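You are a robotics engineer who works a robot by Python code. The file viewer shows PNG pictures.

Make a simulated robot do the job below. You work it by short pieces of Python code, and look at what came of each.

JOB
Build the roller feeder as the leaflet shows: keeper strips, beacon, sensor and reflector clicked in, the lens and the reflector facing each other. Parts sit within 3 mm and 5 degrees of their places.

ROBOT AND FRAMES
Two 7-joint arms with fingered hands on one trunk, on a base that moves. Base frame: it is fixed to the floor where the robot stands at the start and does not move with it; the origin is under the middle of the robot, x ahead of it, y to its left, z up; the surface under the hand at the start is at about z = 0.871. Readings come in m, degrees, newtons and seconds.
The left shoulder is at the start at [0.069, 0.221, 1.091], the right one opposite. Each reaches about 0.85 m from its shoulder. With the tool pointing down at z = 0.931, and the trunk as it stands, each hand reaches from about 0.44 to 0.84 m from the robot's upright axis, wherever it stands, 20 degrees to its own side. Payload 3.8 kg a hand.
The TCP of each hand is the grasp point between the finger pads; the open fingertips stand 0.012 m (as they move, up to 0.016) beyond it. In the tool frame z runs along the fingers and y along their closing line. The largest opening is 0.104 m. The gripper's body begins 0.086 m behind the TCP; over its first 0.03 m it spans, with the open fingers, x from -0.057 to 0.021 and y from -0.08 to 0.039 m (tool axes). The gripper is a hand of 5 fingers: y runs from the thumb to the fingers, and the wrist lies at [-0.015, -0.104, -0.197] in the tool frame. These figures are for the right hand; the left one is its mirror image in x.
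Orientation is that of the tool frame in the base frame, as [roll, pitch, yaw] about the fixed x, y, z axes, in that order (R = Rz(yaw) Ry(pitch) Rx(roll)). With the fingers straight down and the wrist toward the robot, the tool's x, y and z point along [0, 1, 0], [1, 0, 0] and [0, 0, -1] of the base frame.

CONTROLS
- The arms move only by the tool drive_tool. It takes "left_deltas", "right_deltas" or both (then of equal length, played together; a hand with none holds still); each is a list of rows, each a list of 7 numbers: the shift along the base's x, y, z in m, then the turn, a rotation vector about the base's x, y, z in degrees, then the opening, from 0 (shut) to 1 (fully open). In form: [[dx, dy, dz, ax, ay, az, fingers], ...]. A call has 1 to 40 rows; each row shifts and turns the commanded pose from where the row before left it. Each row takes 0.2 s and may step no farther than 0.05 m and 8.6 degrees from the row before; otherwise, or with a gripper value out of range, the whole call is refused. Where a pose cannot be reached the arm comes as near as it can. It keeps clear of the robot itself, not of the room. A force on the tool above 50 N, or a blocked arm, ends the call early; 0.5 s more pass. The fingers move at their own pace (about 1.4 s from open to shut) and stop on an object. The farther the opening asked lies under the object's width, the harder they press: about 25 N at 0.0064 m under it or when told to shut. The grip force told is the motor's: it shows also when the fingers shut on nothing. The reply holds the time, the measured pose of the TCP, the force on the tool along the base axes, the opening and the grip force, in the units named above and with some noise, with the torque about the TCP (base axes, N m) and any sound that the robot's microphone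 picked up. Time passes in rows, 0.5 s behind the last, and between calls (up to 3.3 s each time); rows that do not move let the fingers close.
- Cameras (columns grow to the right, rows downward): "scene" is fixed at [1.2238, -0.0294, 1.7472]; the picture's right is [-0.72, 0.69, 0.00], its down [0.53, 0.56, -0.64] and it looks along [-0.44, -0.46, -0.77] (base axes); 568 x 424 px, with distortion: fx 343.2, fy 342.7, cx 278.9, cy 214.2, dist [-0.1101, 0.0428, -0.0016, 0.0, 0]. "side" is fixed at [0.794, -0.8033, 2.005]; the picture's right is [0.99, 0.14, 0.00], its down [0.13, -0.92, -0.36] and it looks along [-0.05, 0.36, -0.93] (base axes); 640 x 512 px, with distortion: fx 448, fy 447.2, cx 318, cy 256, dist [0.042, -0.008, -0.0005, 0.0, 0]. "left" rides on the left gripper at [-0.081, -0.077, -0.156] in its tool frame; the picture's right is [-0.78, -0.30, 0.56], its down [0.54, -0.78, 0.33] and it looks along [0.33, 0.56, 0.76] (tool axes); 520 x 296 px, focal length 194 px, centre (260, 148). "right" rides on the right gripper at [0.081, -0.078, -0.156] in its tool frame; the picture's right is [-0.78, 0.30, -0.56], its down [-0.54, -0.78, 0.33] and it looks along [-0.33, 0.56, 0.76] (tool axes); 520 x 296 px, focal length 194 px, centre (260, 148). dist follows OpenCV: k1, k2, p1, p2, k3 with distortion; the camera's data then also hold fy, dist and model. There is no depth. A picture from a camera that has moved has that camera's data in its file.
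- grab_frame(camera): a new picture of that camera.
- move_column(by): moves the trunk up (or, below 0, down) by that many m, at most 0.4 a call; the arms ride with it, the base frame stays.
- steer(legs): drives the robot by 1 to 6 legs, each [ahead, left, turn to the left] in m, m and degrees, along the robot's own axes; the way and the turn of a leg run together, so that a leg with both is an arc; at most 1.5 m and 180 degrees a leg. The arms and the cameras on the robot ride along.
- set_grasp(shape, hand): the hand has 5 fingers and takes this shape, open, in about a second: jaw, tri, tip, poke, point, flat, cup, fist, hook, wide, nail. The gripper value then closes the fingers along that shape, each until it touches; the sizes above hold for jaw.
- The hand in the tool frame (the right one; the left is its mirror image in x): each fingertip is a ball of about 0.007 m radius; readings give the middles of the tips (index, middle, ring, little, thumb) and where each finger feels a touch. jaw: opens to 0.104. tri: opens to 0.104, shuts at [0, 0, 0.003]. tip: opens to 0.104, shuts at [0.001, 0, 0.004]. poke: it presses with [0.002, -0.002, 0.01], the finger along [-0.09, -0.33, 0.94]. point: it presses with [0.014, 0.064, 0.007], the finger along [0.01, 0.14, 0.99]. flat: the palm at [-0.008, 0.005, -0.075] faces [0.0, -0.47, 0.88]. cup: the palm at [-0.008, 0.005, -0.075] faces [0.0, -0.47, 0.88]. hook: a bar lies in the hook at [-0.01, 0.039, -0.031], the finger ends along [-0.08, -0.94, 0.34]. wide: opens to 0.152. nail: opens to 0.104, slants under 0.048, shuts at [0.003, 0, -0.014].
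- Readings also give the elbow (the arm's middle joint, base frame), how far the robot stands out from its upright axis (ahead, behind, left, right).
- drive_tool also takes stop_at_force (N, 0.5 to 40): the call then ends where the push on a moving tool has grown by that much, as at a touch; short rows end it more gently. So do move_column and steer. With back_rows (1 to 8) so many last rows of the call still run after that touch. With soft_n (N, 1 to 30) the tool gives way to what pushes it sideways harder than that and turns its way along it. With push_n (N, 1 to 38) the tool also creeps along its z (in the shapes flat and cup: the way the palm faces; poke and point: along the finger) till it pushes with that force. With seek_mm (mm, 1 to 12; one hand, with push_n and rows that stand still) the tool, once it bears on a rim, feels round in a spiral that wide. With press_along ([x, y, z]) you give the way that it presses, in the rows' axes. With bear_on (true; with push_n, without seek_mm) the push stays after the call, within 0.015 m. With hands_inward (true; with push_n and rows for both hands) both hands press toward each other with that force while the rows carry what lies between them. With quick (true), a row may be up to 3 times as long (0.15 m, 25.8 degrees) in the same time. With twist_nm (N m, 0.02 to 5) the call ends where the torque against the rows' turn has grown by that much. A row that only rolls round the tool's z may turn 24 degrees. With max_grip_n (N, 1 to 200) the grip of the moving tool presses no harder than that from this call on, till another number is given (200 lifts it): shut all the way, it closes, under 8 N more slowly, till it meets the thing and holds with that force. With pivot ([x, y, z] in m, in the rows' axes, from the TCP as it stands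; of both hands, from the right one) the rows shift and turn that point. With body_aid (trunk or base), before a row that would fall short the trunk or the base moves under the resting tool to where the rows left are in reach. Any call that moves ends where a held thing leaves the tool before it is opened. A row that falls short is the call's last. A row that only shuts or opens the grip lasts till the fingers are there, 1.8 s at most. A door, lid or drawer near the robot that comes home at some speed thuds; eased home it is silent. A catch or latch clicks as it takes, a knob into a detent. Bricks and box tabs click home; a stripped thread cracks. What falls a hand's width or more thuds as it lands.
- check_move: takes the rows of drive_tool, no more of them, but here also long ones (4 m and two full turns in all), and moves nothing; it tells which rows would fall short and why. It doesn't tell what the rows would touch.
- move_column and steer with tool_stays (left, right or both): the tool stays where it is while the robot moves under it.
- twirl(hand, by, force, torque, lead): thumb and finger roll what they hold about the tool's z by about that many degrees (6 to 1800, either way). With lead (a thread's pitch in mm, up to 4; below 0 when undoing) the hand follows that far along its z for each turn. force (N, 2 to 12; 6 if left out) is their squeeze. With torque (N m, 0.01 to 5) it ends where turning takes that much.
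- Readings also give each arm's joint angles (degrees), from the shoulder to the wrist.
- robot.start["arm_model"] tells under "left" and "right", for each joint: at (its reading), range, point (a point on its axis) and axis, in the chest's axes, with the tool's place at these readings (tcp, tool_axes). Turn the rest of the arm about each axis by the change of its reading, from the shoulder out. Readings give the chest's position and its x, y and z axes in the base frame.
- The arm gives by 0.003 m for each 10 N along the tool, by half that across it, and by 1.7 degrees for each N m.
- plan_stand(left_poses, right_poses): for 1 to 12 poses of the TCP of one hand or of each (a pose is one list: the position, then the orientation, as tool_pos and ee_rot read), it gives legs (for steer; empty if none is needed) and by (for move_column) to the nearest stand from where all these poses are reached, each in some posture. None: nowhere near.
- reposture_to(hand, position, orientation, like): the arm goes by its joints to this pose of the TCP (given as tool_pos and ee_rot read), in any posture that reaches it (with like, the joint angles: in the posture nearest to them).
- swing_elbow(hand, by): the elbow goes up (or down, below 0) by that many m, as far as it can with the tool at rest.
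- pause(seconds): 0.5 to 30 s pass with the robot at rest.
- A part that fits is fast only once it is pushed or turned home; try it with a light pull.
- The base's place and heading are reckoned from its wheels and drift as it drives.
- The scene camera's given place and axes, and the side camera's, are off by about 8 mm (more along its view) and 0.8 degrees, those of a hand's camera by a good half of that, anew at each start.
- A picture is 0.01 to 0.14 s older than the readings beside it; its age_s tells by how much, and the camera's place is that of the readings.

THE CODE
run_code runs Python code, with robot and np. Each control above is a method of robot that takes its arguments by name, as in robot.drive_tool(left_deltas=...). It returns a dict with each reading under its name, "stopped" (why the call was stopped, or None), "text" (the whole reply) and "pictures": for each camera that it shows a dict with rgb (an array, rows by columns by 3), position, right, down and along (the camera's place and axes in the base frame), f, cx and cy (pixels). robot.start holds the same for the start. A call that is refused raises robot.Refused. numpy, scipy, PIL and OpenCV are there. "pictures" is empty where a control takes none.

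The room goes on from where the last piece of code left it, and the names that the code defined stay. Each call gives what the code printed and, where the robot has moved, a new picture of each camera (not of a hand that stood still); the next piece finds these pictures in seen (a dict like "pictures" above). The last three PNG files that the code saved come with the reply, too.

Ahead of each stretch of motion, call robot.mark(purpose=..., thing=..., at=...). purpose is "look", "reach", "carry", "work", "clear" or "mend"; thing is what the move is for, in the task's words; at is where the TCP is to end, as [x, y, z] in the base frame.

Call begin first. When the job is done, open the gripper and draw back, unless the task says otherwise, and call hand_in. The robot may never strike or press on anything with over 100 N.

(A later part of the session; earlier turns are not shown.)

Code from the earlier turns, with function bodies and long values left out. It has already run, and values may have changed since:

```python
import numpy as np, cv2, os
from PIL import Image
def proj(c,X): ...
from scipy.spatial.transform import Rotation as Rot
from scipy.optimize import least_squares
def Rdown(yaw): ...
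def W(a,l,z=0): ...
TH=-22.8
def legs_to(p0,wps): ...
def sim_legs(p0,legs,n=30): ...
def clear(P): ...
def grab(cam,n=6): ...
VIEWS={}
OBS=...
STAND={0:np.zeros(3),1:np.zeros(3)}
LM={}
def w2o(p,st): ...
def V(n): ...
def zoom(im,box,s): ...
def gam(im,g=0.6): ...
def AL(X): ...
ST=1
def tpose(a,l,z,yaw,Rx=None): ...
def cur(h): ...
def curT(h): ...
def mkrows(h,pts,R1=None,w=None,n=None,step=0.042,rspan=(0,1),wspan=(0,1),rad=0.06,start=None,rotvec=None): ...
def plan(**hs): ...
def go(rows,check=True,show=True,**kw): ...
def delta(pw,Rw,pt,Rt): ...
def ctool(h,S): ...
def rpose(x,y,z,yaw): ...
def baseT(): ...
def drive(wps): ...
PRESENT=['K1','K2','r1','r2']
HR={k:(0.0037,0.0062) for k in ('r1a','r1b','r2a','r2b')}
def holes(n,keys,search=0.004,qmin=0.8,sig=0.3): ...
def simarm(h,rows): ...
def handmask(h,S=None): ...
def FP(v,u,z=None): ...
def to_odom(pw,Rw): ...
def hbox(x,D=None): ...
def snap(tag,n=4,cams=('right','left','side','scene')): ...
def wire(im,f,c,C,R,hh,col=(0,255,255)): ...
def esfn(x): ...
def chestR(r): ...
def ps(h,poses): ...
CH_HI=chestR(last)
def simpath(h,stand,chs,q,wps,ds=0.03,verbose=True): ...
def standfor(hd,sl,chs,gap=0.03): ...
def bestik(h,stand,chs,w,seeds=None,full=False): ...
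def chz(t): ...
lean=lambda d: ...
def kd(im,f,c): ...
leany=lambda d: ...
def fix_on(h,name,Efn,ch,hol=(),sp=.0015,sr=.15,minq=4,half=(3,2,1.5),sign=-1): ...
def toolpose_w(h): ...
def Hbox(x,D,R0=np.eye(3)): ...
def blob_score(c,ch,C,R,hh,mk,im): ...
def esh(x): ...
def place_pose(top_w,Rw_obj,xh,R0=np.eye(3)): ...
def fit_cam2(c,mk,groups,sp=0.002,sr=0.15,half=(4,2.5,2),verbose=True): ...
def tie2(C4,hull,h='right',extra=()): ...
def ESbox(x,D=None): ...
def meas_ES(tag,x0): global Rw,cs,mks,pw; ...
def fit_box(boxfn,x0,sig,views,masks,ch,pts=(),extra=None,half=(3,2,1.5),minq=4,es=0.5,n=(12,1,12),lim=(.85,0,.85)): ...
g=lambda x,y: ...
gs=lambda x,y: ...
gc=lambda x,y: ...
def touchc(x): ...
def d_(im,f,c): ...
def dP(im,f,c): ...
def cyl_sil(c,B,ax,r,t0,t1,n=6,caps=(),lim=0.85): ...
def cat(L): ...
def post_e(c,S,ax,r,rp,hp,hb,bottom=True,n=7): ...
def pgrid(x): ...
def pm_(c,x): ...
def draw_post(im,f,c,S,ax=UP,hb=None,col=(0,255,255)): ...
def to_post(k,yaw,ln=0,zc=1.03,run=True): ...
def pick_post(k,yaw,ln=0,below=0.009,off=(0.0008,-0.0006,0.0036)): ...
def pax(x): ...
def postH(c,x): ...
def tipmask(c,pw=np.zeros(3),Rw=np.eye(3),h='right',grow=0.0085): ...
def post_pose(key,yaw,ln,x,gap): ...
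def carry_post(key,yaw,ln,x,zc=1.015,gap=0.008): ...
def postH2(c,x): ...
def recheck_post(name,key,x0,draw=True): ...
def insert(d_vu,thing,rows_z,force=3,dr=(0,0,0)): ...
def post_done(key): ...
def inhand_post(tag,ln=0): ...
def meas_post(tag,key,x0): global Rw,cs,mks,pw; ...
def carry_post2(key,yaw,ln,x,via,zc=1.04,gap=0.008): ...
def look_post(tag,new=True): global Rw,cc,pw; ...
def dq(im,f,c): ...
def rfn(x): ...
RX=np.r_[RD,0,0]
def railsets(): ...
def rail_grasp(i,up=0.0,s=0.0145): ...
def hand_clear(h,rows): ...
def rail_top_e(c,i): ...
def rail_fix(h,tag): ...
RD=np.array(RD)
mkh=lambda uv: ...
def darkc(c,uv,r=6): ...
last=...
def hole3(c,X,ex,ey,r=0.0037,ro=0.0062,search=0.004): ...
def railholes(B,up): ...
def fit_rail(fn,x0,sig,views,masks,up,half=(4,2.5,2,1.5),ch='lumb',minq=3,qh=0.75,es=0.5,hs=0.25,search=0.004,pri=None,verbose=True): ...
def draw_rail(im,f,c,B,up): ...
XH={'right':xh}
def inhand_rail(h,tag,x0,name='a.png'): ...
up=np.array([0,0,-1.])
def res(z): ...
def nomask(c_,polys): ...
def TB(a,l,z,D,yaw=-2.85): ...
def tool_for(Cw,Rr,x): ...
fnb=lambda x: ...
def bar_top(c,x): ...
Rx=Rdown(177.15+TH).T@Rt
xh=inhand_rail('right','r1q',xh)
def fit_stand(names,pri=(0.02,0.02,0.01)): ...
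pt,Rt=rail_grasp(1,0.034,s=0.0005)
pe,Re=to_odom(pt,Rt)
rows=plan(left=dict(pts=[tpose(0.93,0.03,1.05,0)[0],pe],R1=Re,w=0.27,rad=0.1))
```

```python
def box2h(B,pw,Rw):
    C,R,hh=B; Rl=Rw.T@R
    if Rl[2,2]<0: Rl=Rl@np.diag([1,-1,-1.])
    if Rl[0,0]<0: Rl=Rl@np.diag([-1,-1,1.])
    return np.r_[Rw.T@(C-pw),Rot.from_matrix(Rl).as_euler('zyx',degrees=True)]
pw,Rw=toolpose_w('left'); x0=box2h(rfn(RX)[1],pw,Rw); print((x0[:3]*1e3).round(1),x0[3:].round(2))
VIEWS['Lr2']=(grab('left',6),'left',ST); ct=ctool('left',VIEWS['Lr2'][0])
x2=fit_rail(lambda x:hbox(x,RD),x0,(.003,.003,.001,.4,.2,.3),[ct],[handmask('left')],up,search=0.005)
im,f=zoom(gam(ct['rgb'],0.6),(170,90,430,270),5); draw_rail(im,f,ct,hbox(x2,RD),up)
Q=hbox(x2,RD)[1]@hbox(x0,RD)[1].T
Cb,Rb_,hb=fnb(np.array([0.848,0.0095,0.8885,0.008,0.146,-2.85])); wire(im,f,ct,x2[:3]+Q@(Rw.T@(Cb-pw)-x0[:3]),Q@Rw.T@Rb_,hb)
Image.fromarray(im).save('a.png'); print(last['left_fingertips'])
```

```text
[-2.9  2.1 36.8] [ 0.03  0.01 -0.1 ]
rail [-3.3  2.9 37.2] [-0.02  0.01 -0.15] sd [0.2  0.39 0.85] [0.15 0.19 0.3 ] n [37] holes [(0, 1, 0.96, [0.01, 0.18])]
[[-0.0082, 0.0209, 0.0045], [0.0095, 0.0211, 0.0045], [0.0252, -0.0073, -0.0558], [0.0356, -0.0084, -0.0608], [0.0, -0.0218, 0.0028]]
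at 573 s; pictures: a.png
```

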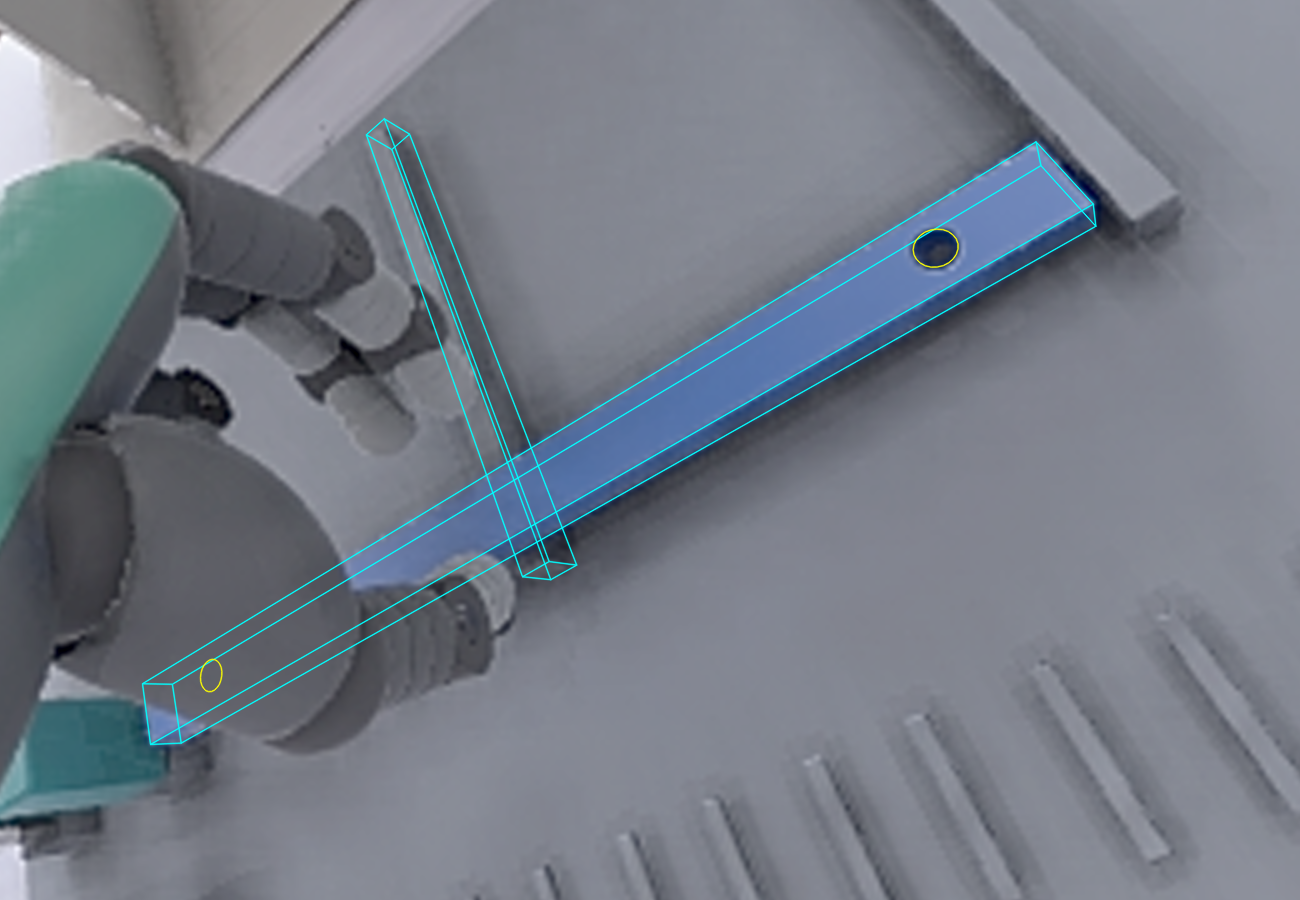

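```python
xt=np.array([0.0005,-0.0008,0.0050,0,0,3.5])
C,R,_=hbox(x2,RD); Cw,Rr=pw+Rw@C,Rw@R
pt,Rt=tool_for(Cw,Rr,xt); dp,dr=delta(pw,Rw,pt,Rt); print(dp,dr,AL(pt))
fz=[0.2,0.3,0.26,0.14,0.06,0.04]; fx=[0.4,0.4,0.2,0,0,0]
rows=[[dp[0]*a,dp[1]*a,dp[2]*b,*(dr*a),0.25] for a,b in zip(fx,fz)]
r=go({'left':rows},check=False,stop_at_force=3)
x2b=inhand_rail('left','r2b_',xt); print(last['left_fingertips'])
```

```text
[-0.0029  0.0019 -0.0324] [ 1.0667  3.4819 -0.3032] [0.9069 0.0159 0.8984]
t=575.3 stopped=None
 left: p=[0.9013, -0.3006, 0.8994] rot=[176.1, -4.8, -107.1] F=[0.2, 0.7, 1.8] T=[0.02, 0.04, -0.02] w=0.0272 g=0.1 q=[72.3, -2.7, -51.8, 23.0, 86.2, -69.7, -82.4] el=[1.1863, -0.0594, 1.1443]
 left_touch: [None, [0.0044, 0.0173, 0.0114], None, None, None]
 right_touch: [[0.0098, 0.0049, 0.0031], [-0.009, 0.0066, 0.0042], None, None, [-0.0011, -0.0107, 0.0033]]
 left joints allow a turn about the tool's z of: [0.0, -150.0]
  table left [  0.9076   0.015    0.8994 177.9313]
rail [-0.4 -1.5  6.8] [-0.19  0.2   2.62] sd [0.22 0.31 0.63] [0.19 0.35 2.29] n [38] holes [(0, 1, 0.97, [-0.12, -0.01])]
[[-0.0093, 0.0196, 0.0044], [0.0091, 0.0193, 0.0037], [0.0252, -0.0073, -0.0558], [0.0356, -0.0084, -0.0608], [-0.0001, -0.0207, 0.003]]
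at 575 s; pictures: scene, left, side, a.png
```

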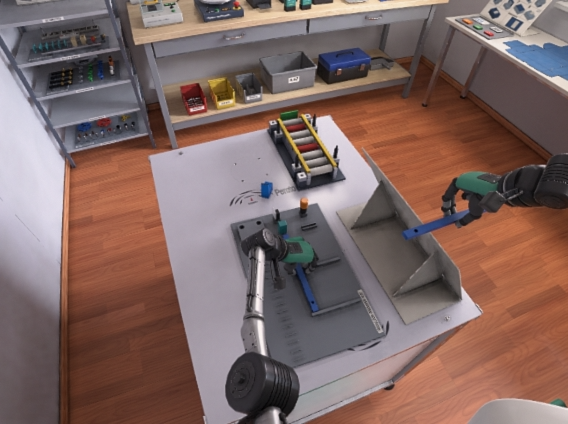

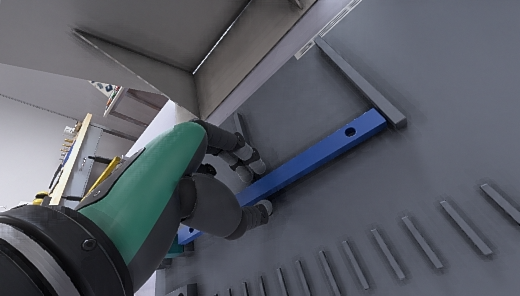

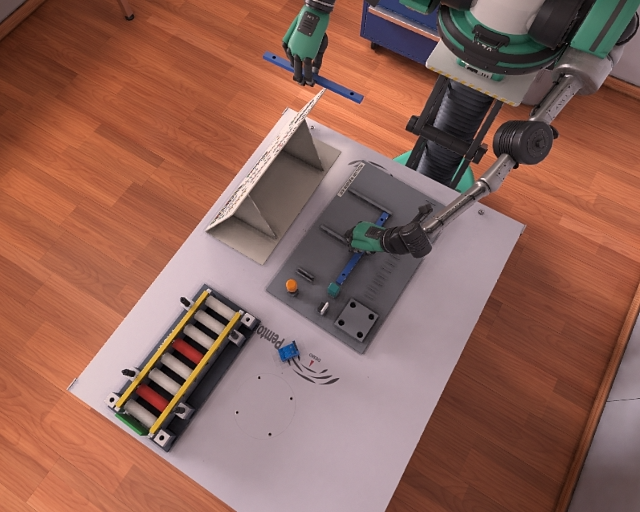

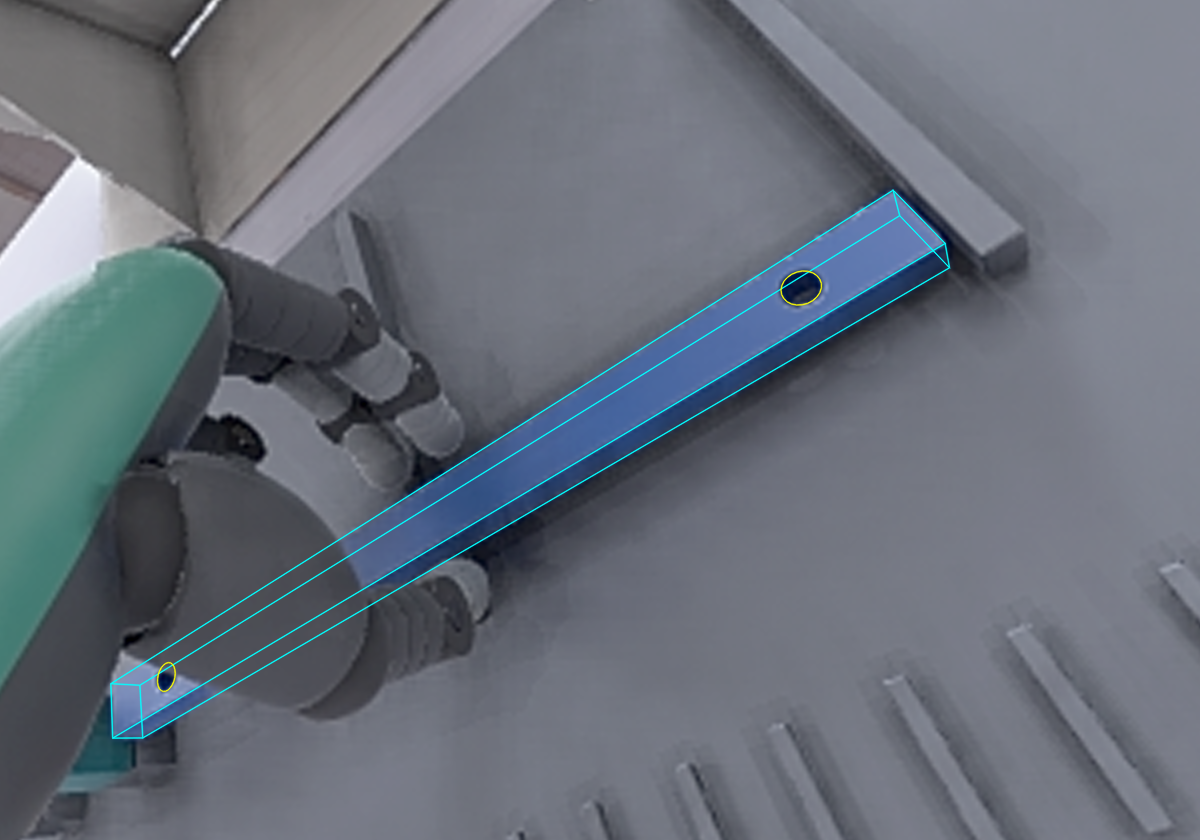

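```python
rows=[[0,0,0,0,0,0,0]]*3+[[0,0,z,0,0,0,0] for z in(0.002,0.004,0.007,0.008,0.005)]
r=go({'left':rows},check=False,max_grip_n=10)
xl=inhand_rail('left','r2c',x2b); print(last['left_fingertips'])
```

```text
t=577.8 stopped=None
 left: p=[0.9018, -0.301, 0.9248] rot=[176.3, -4.9, -107.3] F=[0.0, -0.5, 0.2] T=[-0.04, -0.03, -0.03] w=0.0102 g=10.0 q=[72.1, 0.5, -51.8, 30.8, 85.1, -71.7, -77.0] el=[1.2011, -0.0643, 1.1417]
 left_touch: [[-0.0073, 0.0057, 0.0038], [0.0092, 0.0074, 0.0033], None, None, [0.0004, -0.009, 0.0031]]
 right_touch: [[0.009, 0.0062, 0.0025], [-0.0089, 0.0054, 0.0036], None, None, [-0.0004, -0.0101, 0.0027]]
 left joints allow a turn about the tool's z of: [0.0, -160.0]
  table left [  0.9082   0.0147   0.9248 177.7417]
rail [-0.7 -1.   7.6] [2.   1.38 7.22] sd [0.21 0.3  0.75] [0.25 0.48 2.59] n [34] holes [(0, 1, 0.94, [-0.02, -0.06])]
[[-0.0079, 0.011, 0.0046], [0.0084, 0.0121, 0.0044], [0.0256, -0.0059, -0.0653], [0.0368, -0.0058, -0.0699], [0.0002, -0.0155, 0.0027]]
at 578 s; pictures: scene, left, side, a.png
```

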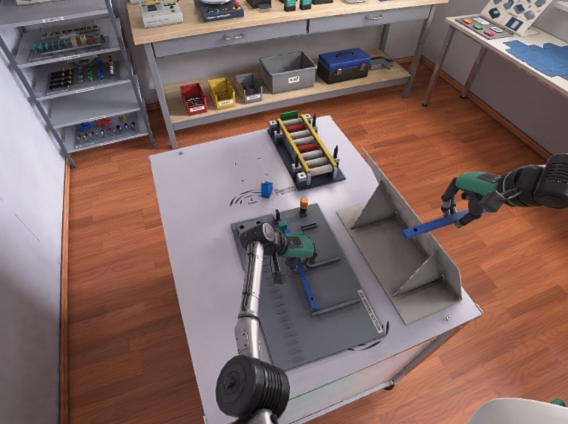

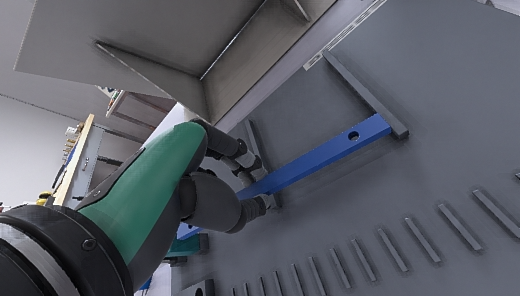

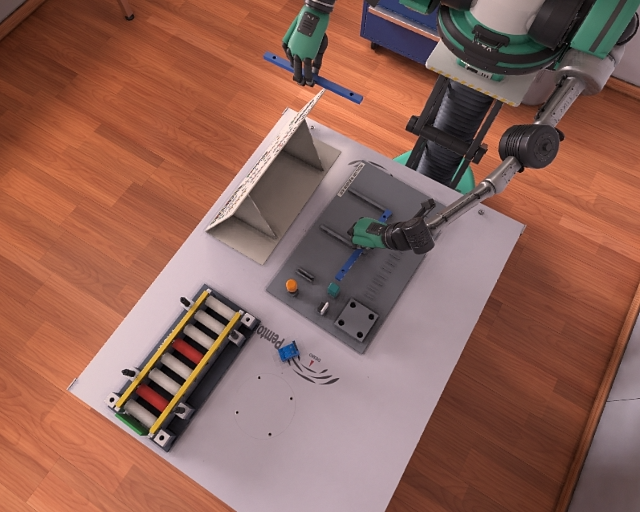

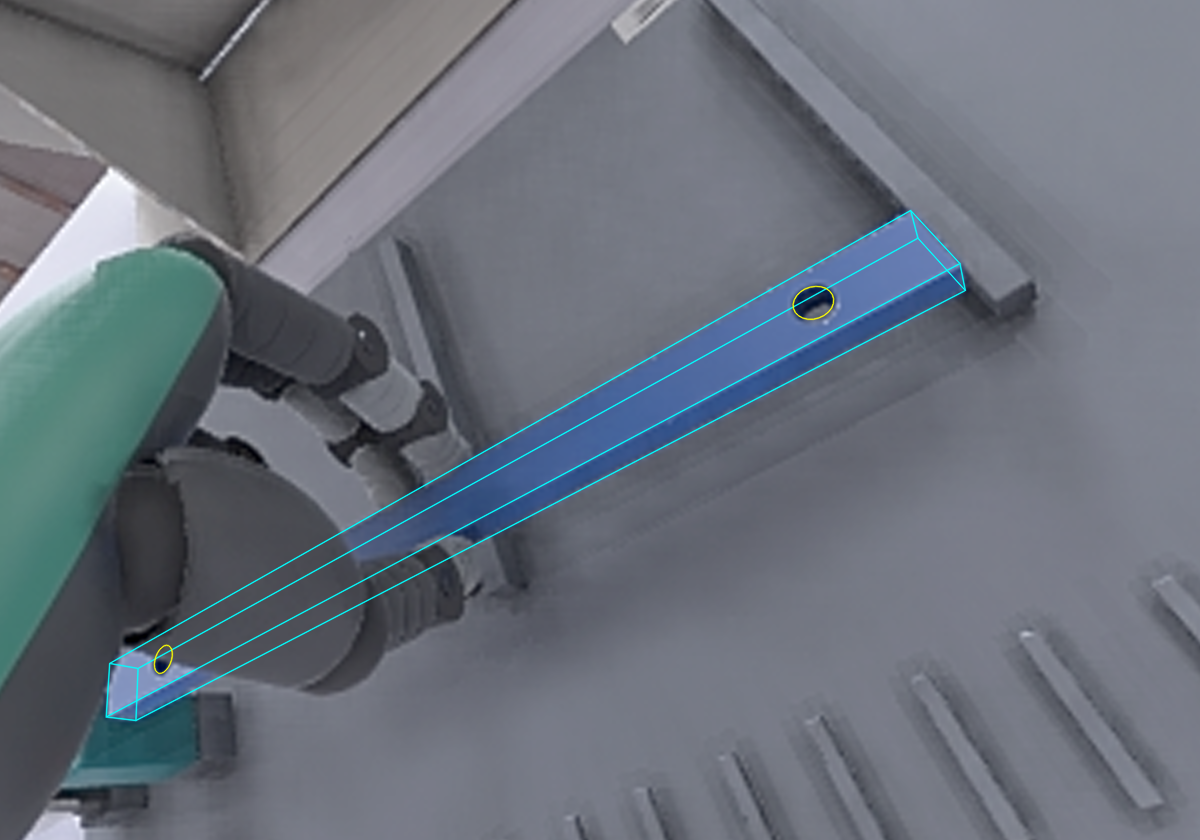

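```python
xl=np.array([-0.0006,-0.001,0.0073,2.0,1.2,5.0])
Rr=Rdown(TH+177.5); ptw,Rtw=tool_for(W(0.897,0.078,0.8946+0.008),Rr,xl); pe,Re=to_odom(ptw,Rtw); print(AL(ptw))
p0=cur('left')[0]; mid=pe.copy(); mid[2]=p0[2]-0.002
rows=mkrows('left',pts=[mid,pe],R1=Re,w=0,rspan=(0,0.6),n=7,rad=0.02)
rows=np.vstack([rows]+[[0,0,-z,0,0,0,0] for z in(0.003,0.003,0.002,0.0015,0.0015)]); print(rows.round(4))
robot.mark(purpose="mend",thing="guide rail 2 (held only at its top edge; lay it on both support bars to take it lower)",at=(pe-[0,0,0.008]).tolist())
r=go({'left':rows},stop_at_force=2.5)
xl2=inhand_rail('left','r2d',xl)
```

```text
[0.8966 0.0772 0.9099]
[[ 0.0004  0.0041 -0.0001  0.3735 -0.0297  0.084   0.    ]
 [ 0.0009  0.0099 -0.0003  1.4099 -0.1122  0.3171  0.    ]
 [ 0.0013  0.0146 -0.0005  2.572  -0.2046  0.5785  0.    ]
 [ 0.0013  0.0146 -0.0005  1.8618 -0.1481  0.4188  0.    ]
 [ 0.0012  0.0144 -0.0022  0.     -0.      0.      0.    ]
 [ 0.0005  0.0056 -0.0072  0.     -0.      0.      0.    ]
 [ 0.      0.     -0.0041  0.     -0.      0.      0.    ]
 [ 0.      0.     -0.003   0.      0.      0.      0.    ]
 [ 0.      0.     -0.003   0.      0.      0.      0.    ]
 [ 0.      0.     -0.002   0.      0.      0.      0.    ]
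 [ 0.      0.     -0.0015  0.      0.      0.      0.    ]
 [ 0.      0.     -0.0015  0.      0.      0.      0.    ]]
12 rows: every row is in reach
t=582.5 stopped=stopped in row 12 (left hand): the force on the tool changed by as much as was asked; the commanded pose now lies on the row's line, as far along as the tool got
 left: p=[0.9071, -0.237, 0.9005] rot=[175.1, 1.0, -105.9] F=[0.3, -0.2, -0.3] T=[0.0, 0.02, 0.0] w=0.011 g=10.5 q=[62.3, 10.2, -56.0, 54.7, 86.2, -70.3, -61.7] el=[1.2532, -0.0543, 1.097]
 left_touch: [[-0.0093, 0.0059, 0.0033], [0.009, 0.0061, 0.003], None, None, [-0.0003, -0.0104, 0.0029]]
 right_touch: [[0.0095, 0.0058, 0.0043], [-0.0096, 0.0056, 0.0041], None, None, [-0.0001, -0.0094, 0.0032]]
 left joints allow a turn about the tool's z of: [20.0, -170.0]
 stopped in row 12 (left hand): the force on the tool changed by as much as was asked; the commanded pose now lies on the row's line, as far along as the tool got
  table left [  0.8963   0.0778   0.9005 179.5439]
rail [-1.3 -1.1  8. ] [ 0.88  1.94 -0.38] sd [0.27 0.36 0.9 ] [0.25 0.63 2.28] n [36] holes [(0, 1, 0.92, [-0.24, -0.02])]
at 583 s; pictures: scene, left, side, a.png
```

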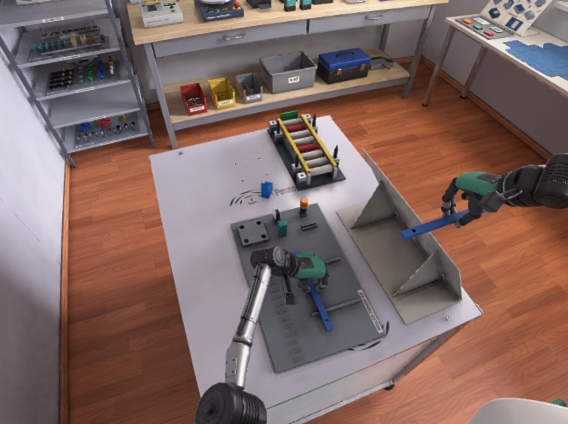

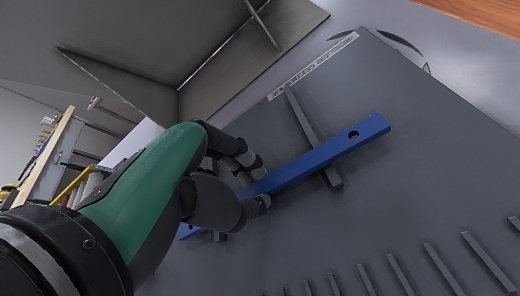

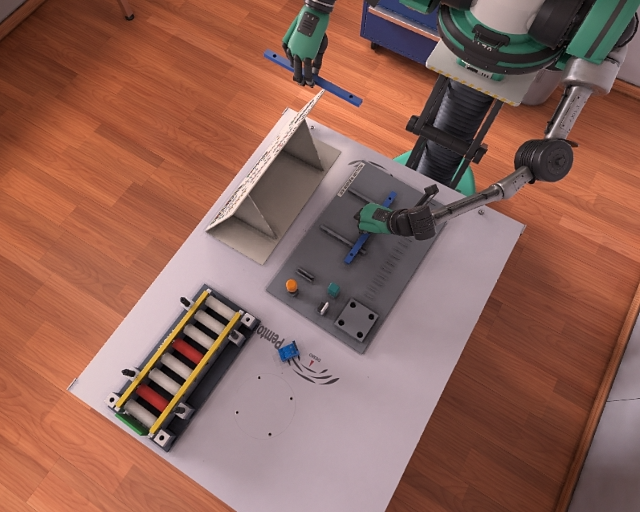

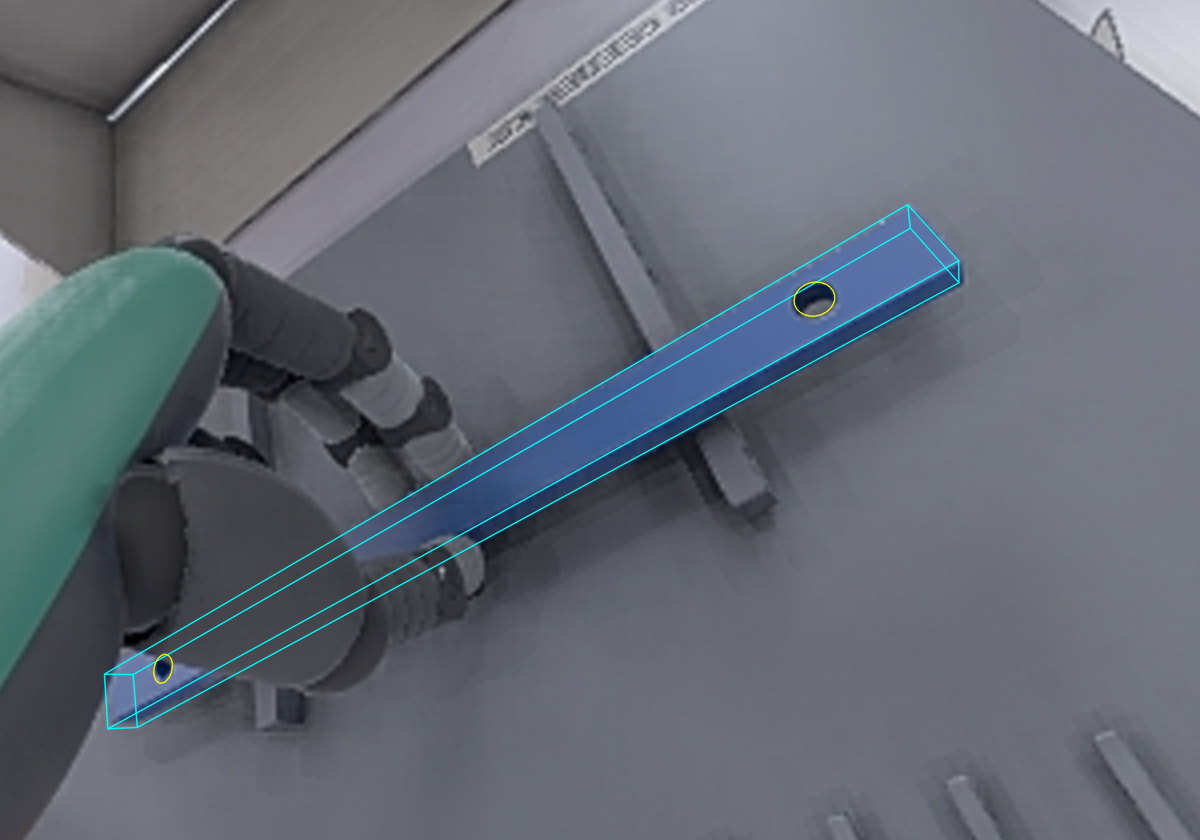

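```python
pw,Rw=toolpose_w('left'); C,R,hh=hbox(np.array([-0.0008,-0.001,0.0072,1.2,1.2,4]),RD); Cw=pw+Rw@C; ex=Rw@R[:,0]; ex[2]=0; ex/=np.linalg.norm(ex)
Rr=np.array([ex,np.cross([0,0,-1.],ex),[0,0,-1.]]).T; print(AL(Cw))
xt=np.array([0,-0.0012,0.0030,1.2,0,2.5]); pt,Rt=tool_for(Cw,Rr,xt); dp,dr=delta(pw,Rw,pt,Rt); print(dp,dr)
w=0.23; rows=[[0,0,0,0,0,0,w]]+[[*(dp*u),*(dr*u),w] for u in(0.5,0.5)]
robot.mark(purpose="mend",thing="guide rail 2 (take it anew, lower)",at=to_odom(pt,Rt)[0].tolist())
r=go({'left':rows},check=False)
xl3=inhand_rail('left','r2e',xt)
```

```text
[0.8967 0.0788 0.8933]
[-0.0004  0.0011 -0.0042] [-1.6187 -2.0345 -0.002 ]
t=585.0 stopped=None
 left: p=[0.9068, -0.2358, 0.8951] rot=[177.1, 0.1, -105.8] F=[-0.4, -0.1, 0.3] T=[-0.03, -0.01, -0.02] w=0.025 g=0.0 q=[62.4, 10.2, -57.3, 55.7, 84.2, -69.9, -60.2] el=[1.2532, -0.0543, 1.097]
 right_touch: [[0.0087, 0.0058, 0.0036], [-0.0091, 0.0058, 0.0041], None, None, [0.0008, -0.0103, 0.0035]]
 left joints allow a turn about the tool's z of: [20.0, -170.0]
  table left [  0.8957   0.0789   0.8951 179.5632]
rail [-0.1 -0.7  3.4] [1.76 0.36 3.64] sd [0.21 0.65 1.36] [0.53 0.9  2.63] n [32] holes [(0, 1, 0.93, [-0.14, -0.05])]
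at 585 s; pictures: scene, left, side, a.png
```

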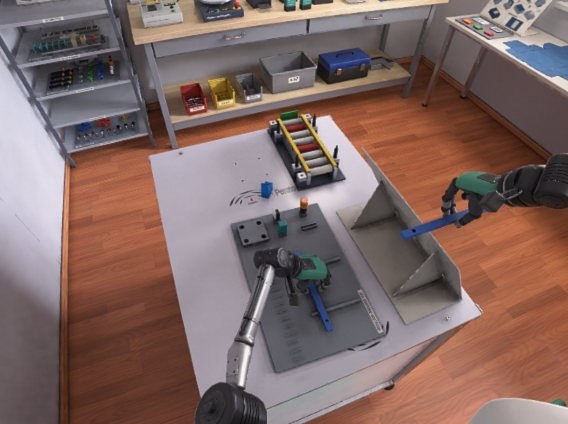

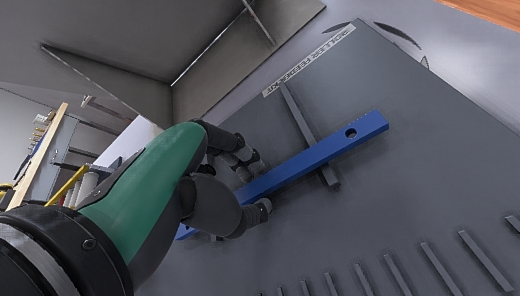

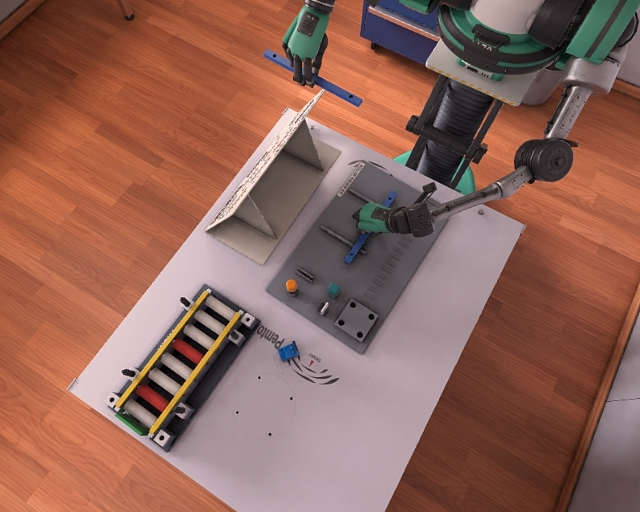

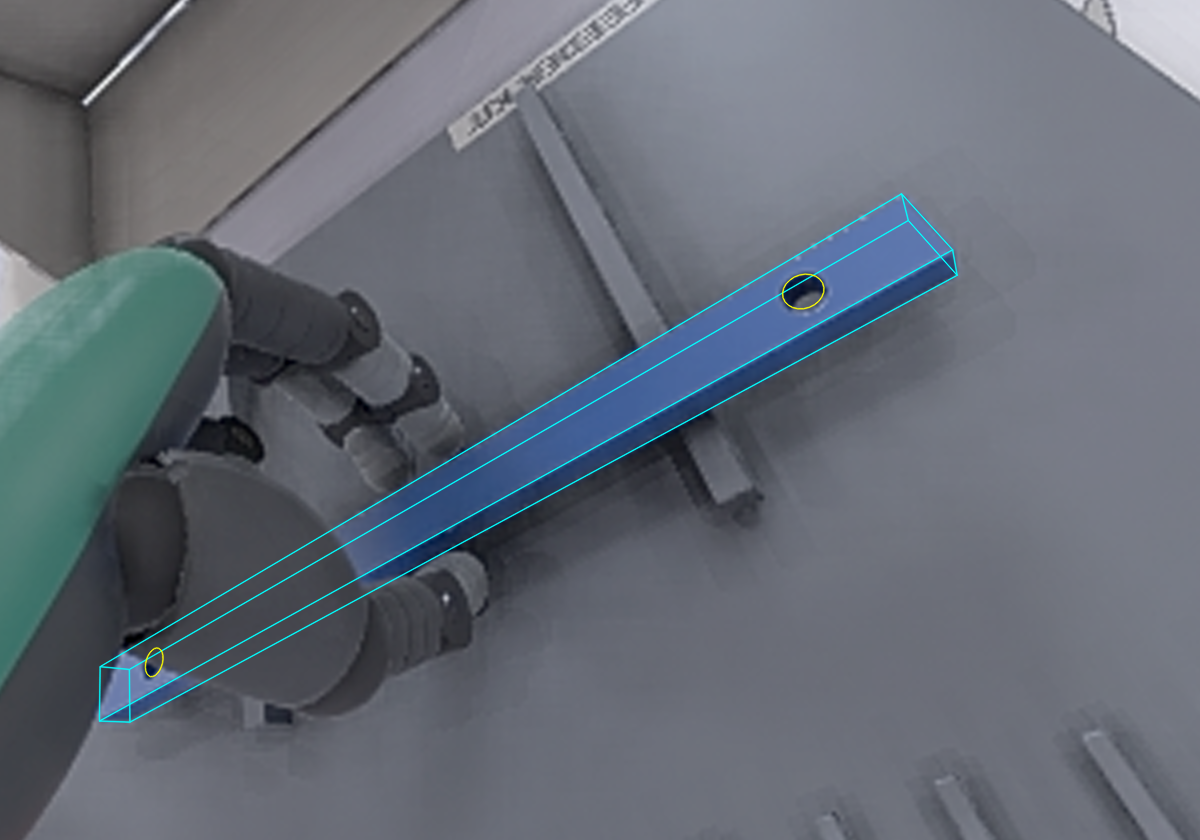

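```python
PRESENT.remove('r2')
p0,R0=cur('left'); pT,RT=rpose(0.46,0.23,1.22,-90)
rows=mkrows('left',pts=[p0+[0,0,0.13],pT],R1=RT,w=0,rspan=(0.15,1),n=18,rad=0.1); rows[:,6]=0
rows=np.vstack([[[0,0,0,0,0,0,0]]*2,[[0,0,0.002,0,0,0,0]],rows]); rows[-1,2]-=0.002
print(np.abs(rows).max(0).round(3)); simarm('left',rows)
robot.mark(purpose="carry",thing="guide rail 2",at=pT.tolist())
r=go({'left':rows},max_grip_n=10)
xl=inhand_rail('left','r2f',xl3); XH['left']=xl; print(last['left_fingertips'])
xh=inhand_rail('right','r1r',xh,name='b.png')
```

```text
[0.024 0.001 0.029 0.081 0.255 0.037 0.   ]
 sim left elbow end [1.359 0.389 1.204] min z 1.095 leaflet dist elbow 0.534 forearm 0.353 q [  80.   47.  -36.   85.  107. -109.  -44.]
21 rows: every row is in reach
t=590.0 stopped=None
 left: p=[1.1921, -0.2204, 1.2217] rot=[-179.7, 0.1, -105.4] F=[0.2, -1.1, -1.7] T=[0.0, -0.01, -0.02] w=0.0121 g=9.9 q=[83.1, 49.9, -41.8, 85.3, 110.9, -106.6, -45.6] el=[1.4443, -0.0545, 1.2156]
 left_touch: [[-0.0083, 0.0059, 0.0045], [0.0093, 0.0069, 0.003], None, None, [-0.0004, -0.01, 0.003]]
 right_touch: [[0.0082, 0.0057, 0.0041], [-0.0091, 0.0058, 0.0044], None, None, [-0.0012, -0.0102, 0.0027]]
 left joints allow a turn about the tool's z of: [50.0, -220.0]
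  table left [  1.1668   0.1693   1.2217 179.9577]
rail [-0.  -0.5  4.1] [0.6  3.85 5.72] sd [0.25 0.6  1.35] [0.5  0.83 2.64] n [30] holes [(0, 1, 0.77, [-0.07, -0.06])]
[[-0.0087, 0.011, 0.0044], [0.009, 0.0122, 0.0047], [0.0253, -0.0042, -0.0656], [0.0371, -0.0054, -0.071], [0.0013, -0.0148, 0.0018]]
rail [-0.5 -1.6  3.1] [ 1.33 -0.36 -0.64] sd [0.25 0.25 0.48] [0.2  0.39 1.97] n [28] holes [(0, 0, 0.97, [0.07, 0.05]), (0, 1, 0.95, [-0.0, 0.01])]
at 590 s; pictures: scene, left, side, a.png, b.png
```

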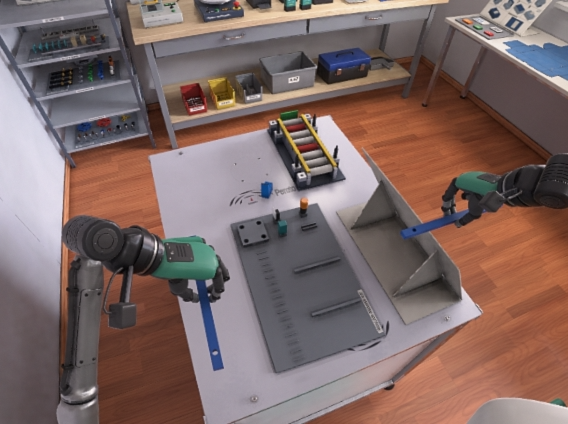

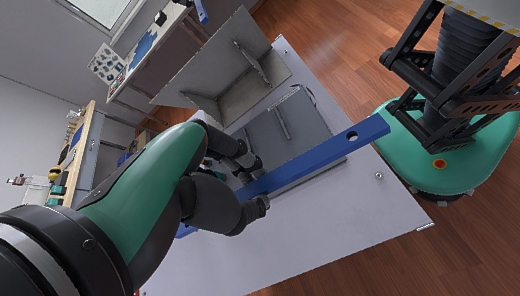

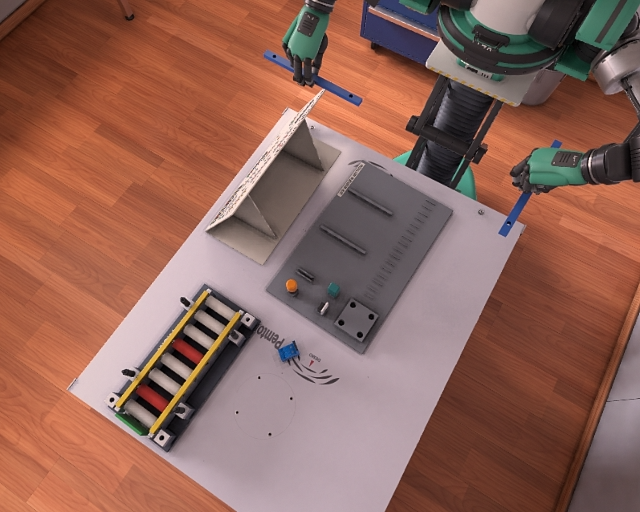

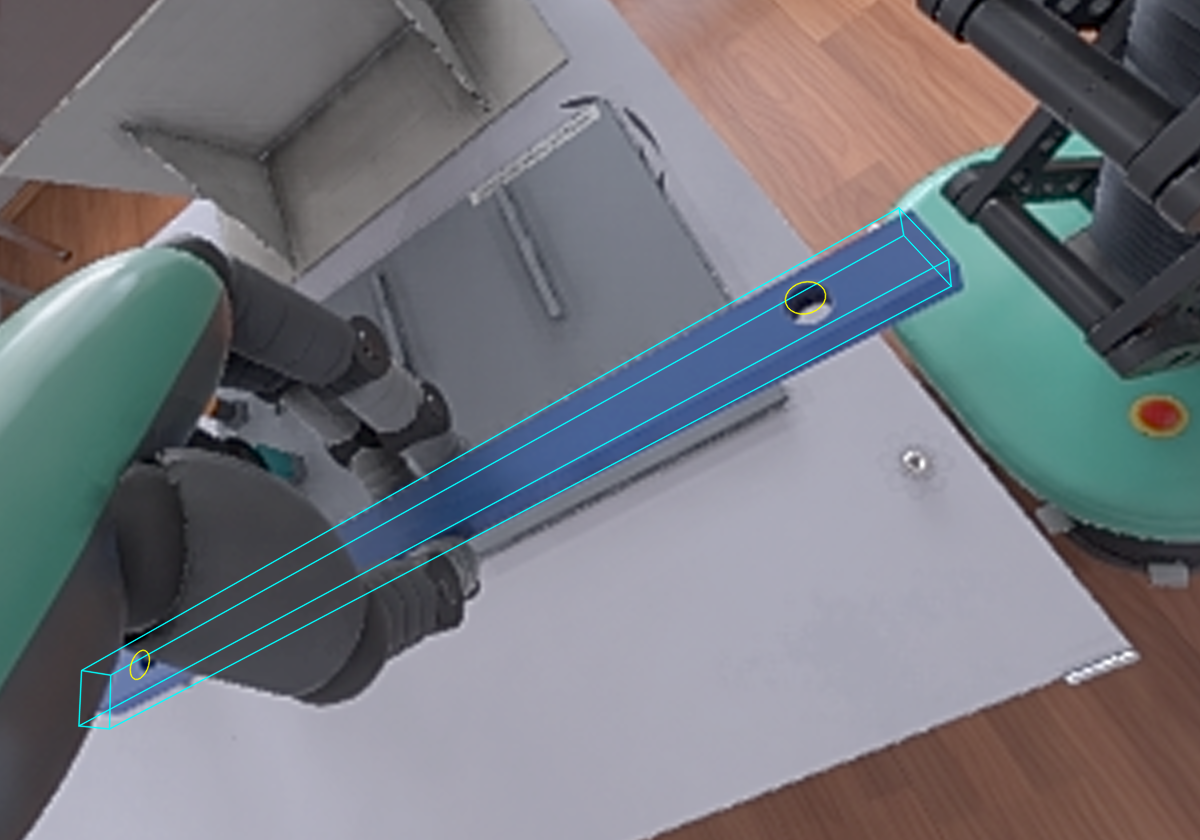

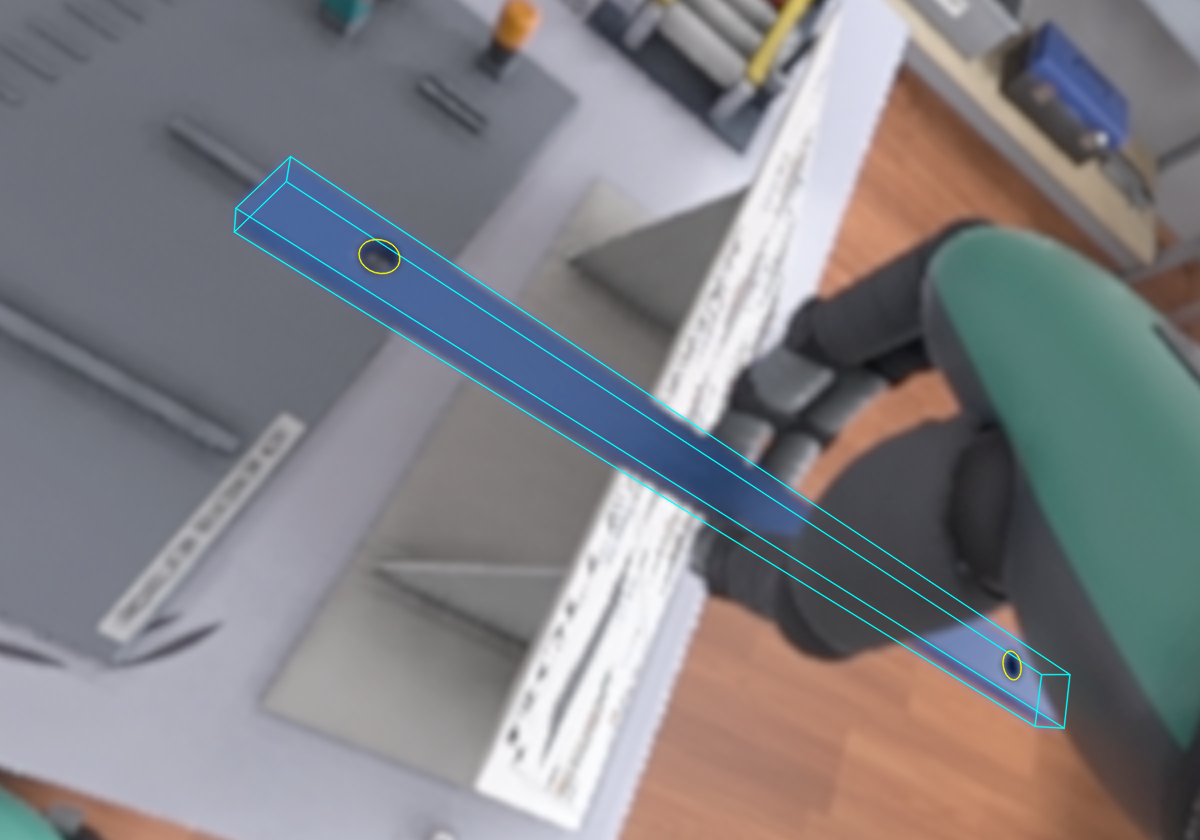

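```python
b=baseT(); wps=[(0.2,0.65,-36),(0.135,-0.47,-2)]; lg=legs_to(b,wps); print(clear(sim_legs(b,lg)).min())
robot.mark(purpose="carry",thing="guide rails",at=w2o(FP(0.074,0.01,0.97),ST).tolist())
r=drive(wps)
C4=snap('63',6)
xl=inhand_rail('left','r2g',xl,name='c.png'); xh=inhand_rail('right','r1s',xh,name='b.png')
```

```text
0.053172393904725945
legs [[-0.366, -0.671, 54.042], [0.308, -1.096, 34.0]] clear 0.053
t=601.3 stopped=None
 left_touch: [[-0.009, 0.005, 0.0048], [0.0102, 0.0066, 0.0037], None, None, [-0.0001, -0.0112, 0.003]]
 right_touch: [[0.009, 0.0069, 0.003], [-0.0084, 0.0064, 0.0038], None, None, [-0.0001, -0.011, 0.0027]]
 cut short: leg 1
base [ 0.1267 -0.4925 -1.7418]
rail [ 0.3 -1.8  2.4] [ 4.44 -0.9   6.75] sd [0.25 0.91 1.9 ] [0.67 1.06 2.75] n [31] holes [(0, 1, 0.93, [0.21, 0.02])]
rail [ 0.7 -1.4  3.4] [ 1.41 -0.25 -0.58] sd [0.3  0.26 0.49] [0.23 0.42 2.25] n [35] holes [(0, 0, 0.85, [0.14, -0.26]), (0, 1, 0.94, [-0.1, 0.16])]
at 601 s; pictures: scene, right, left, side, c.png, b.png
```

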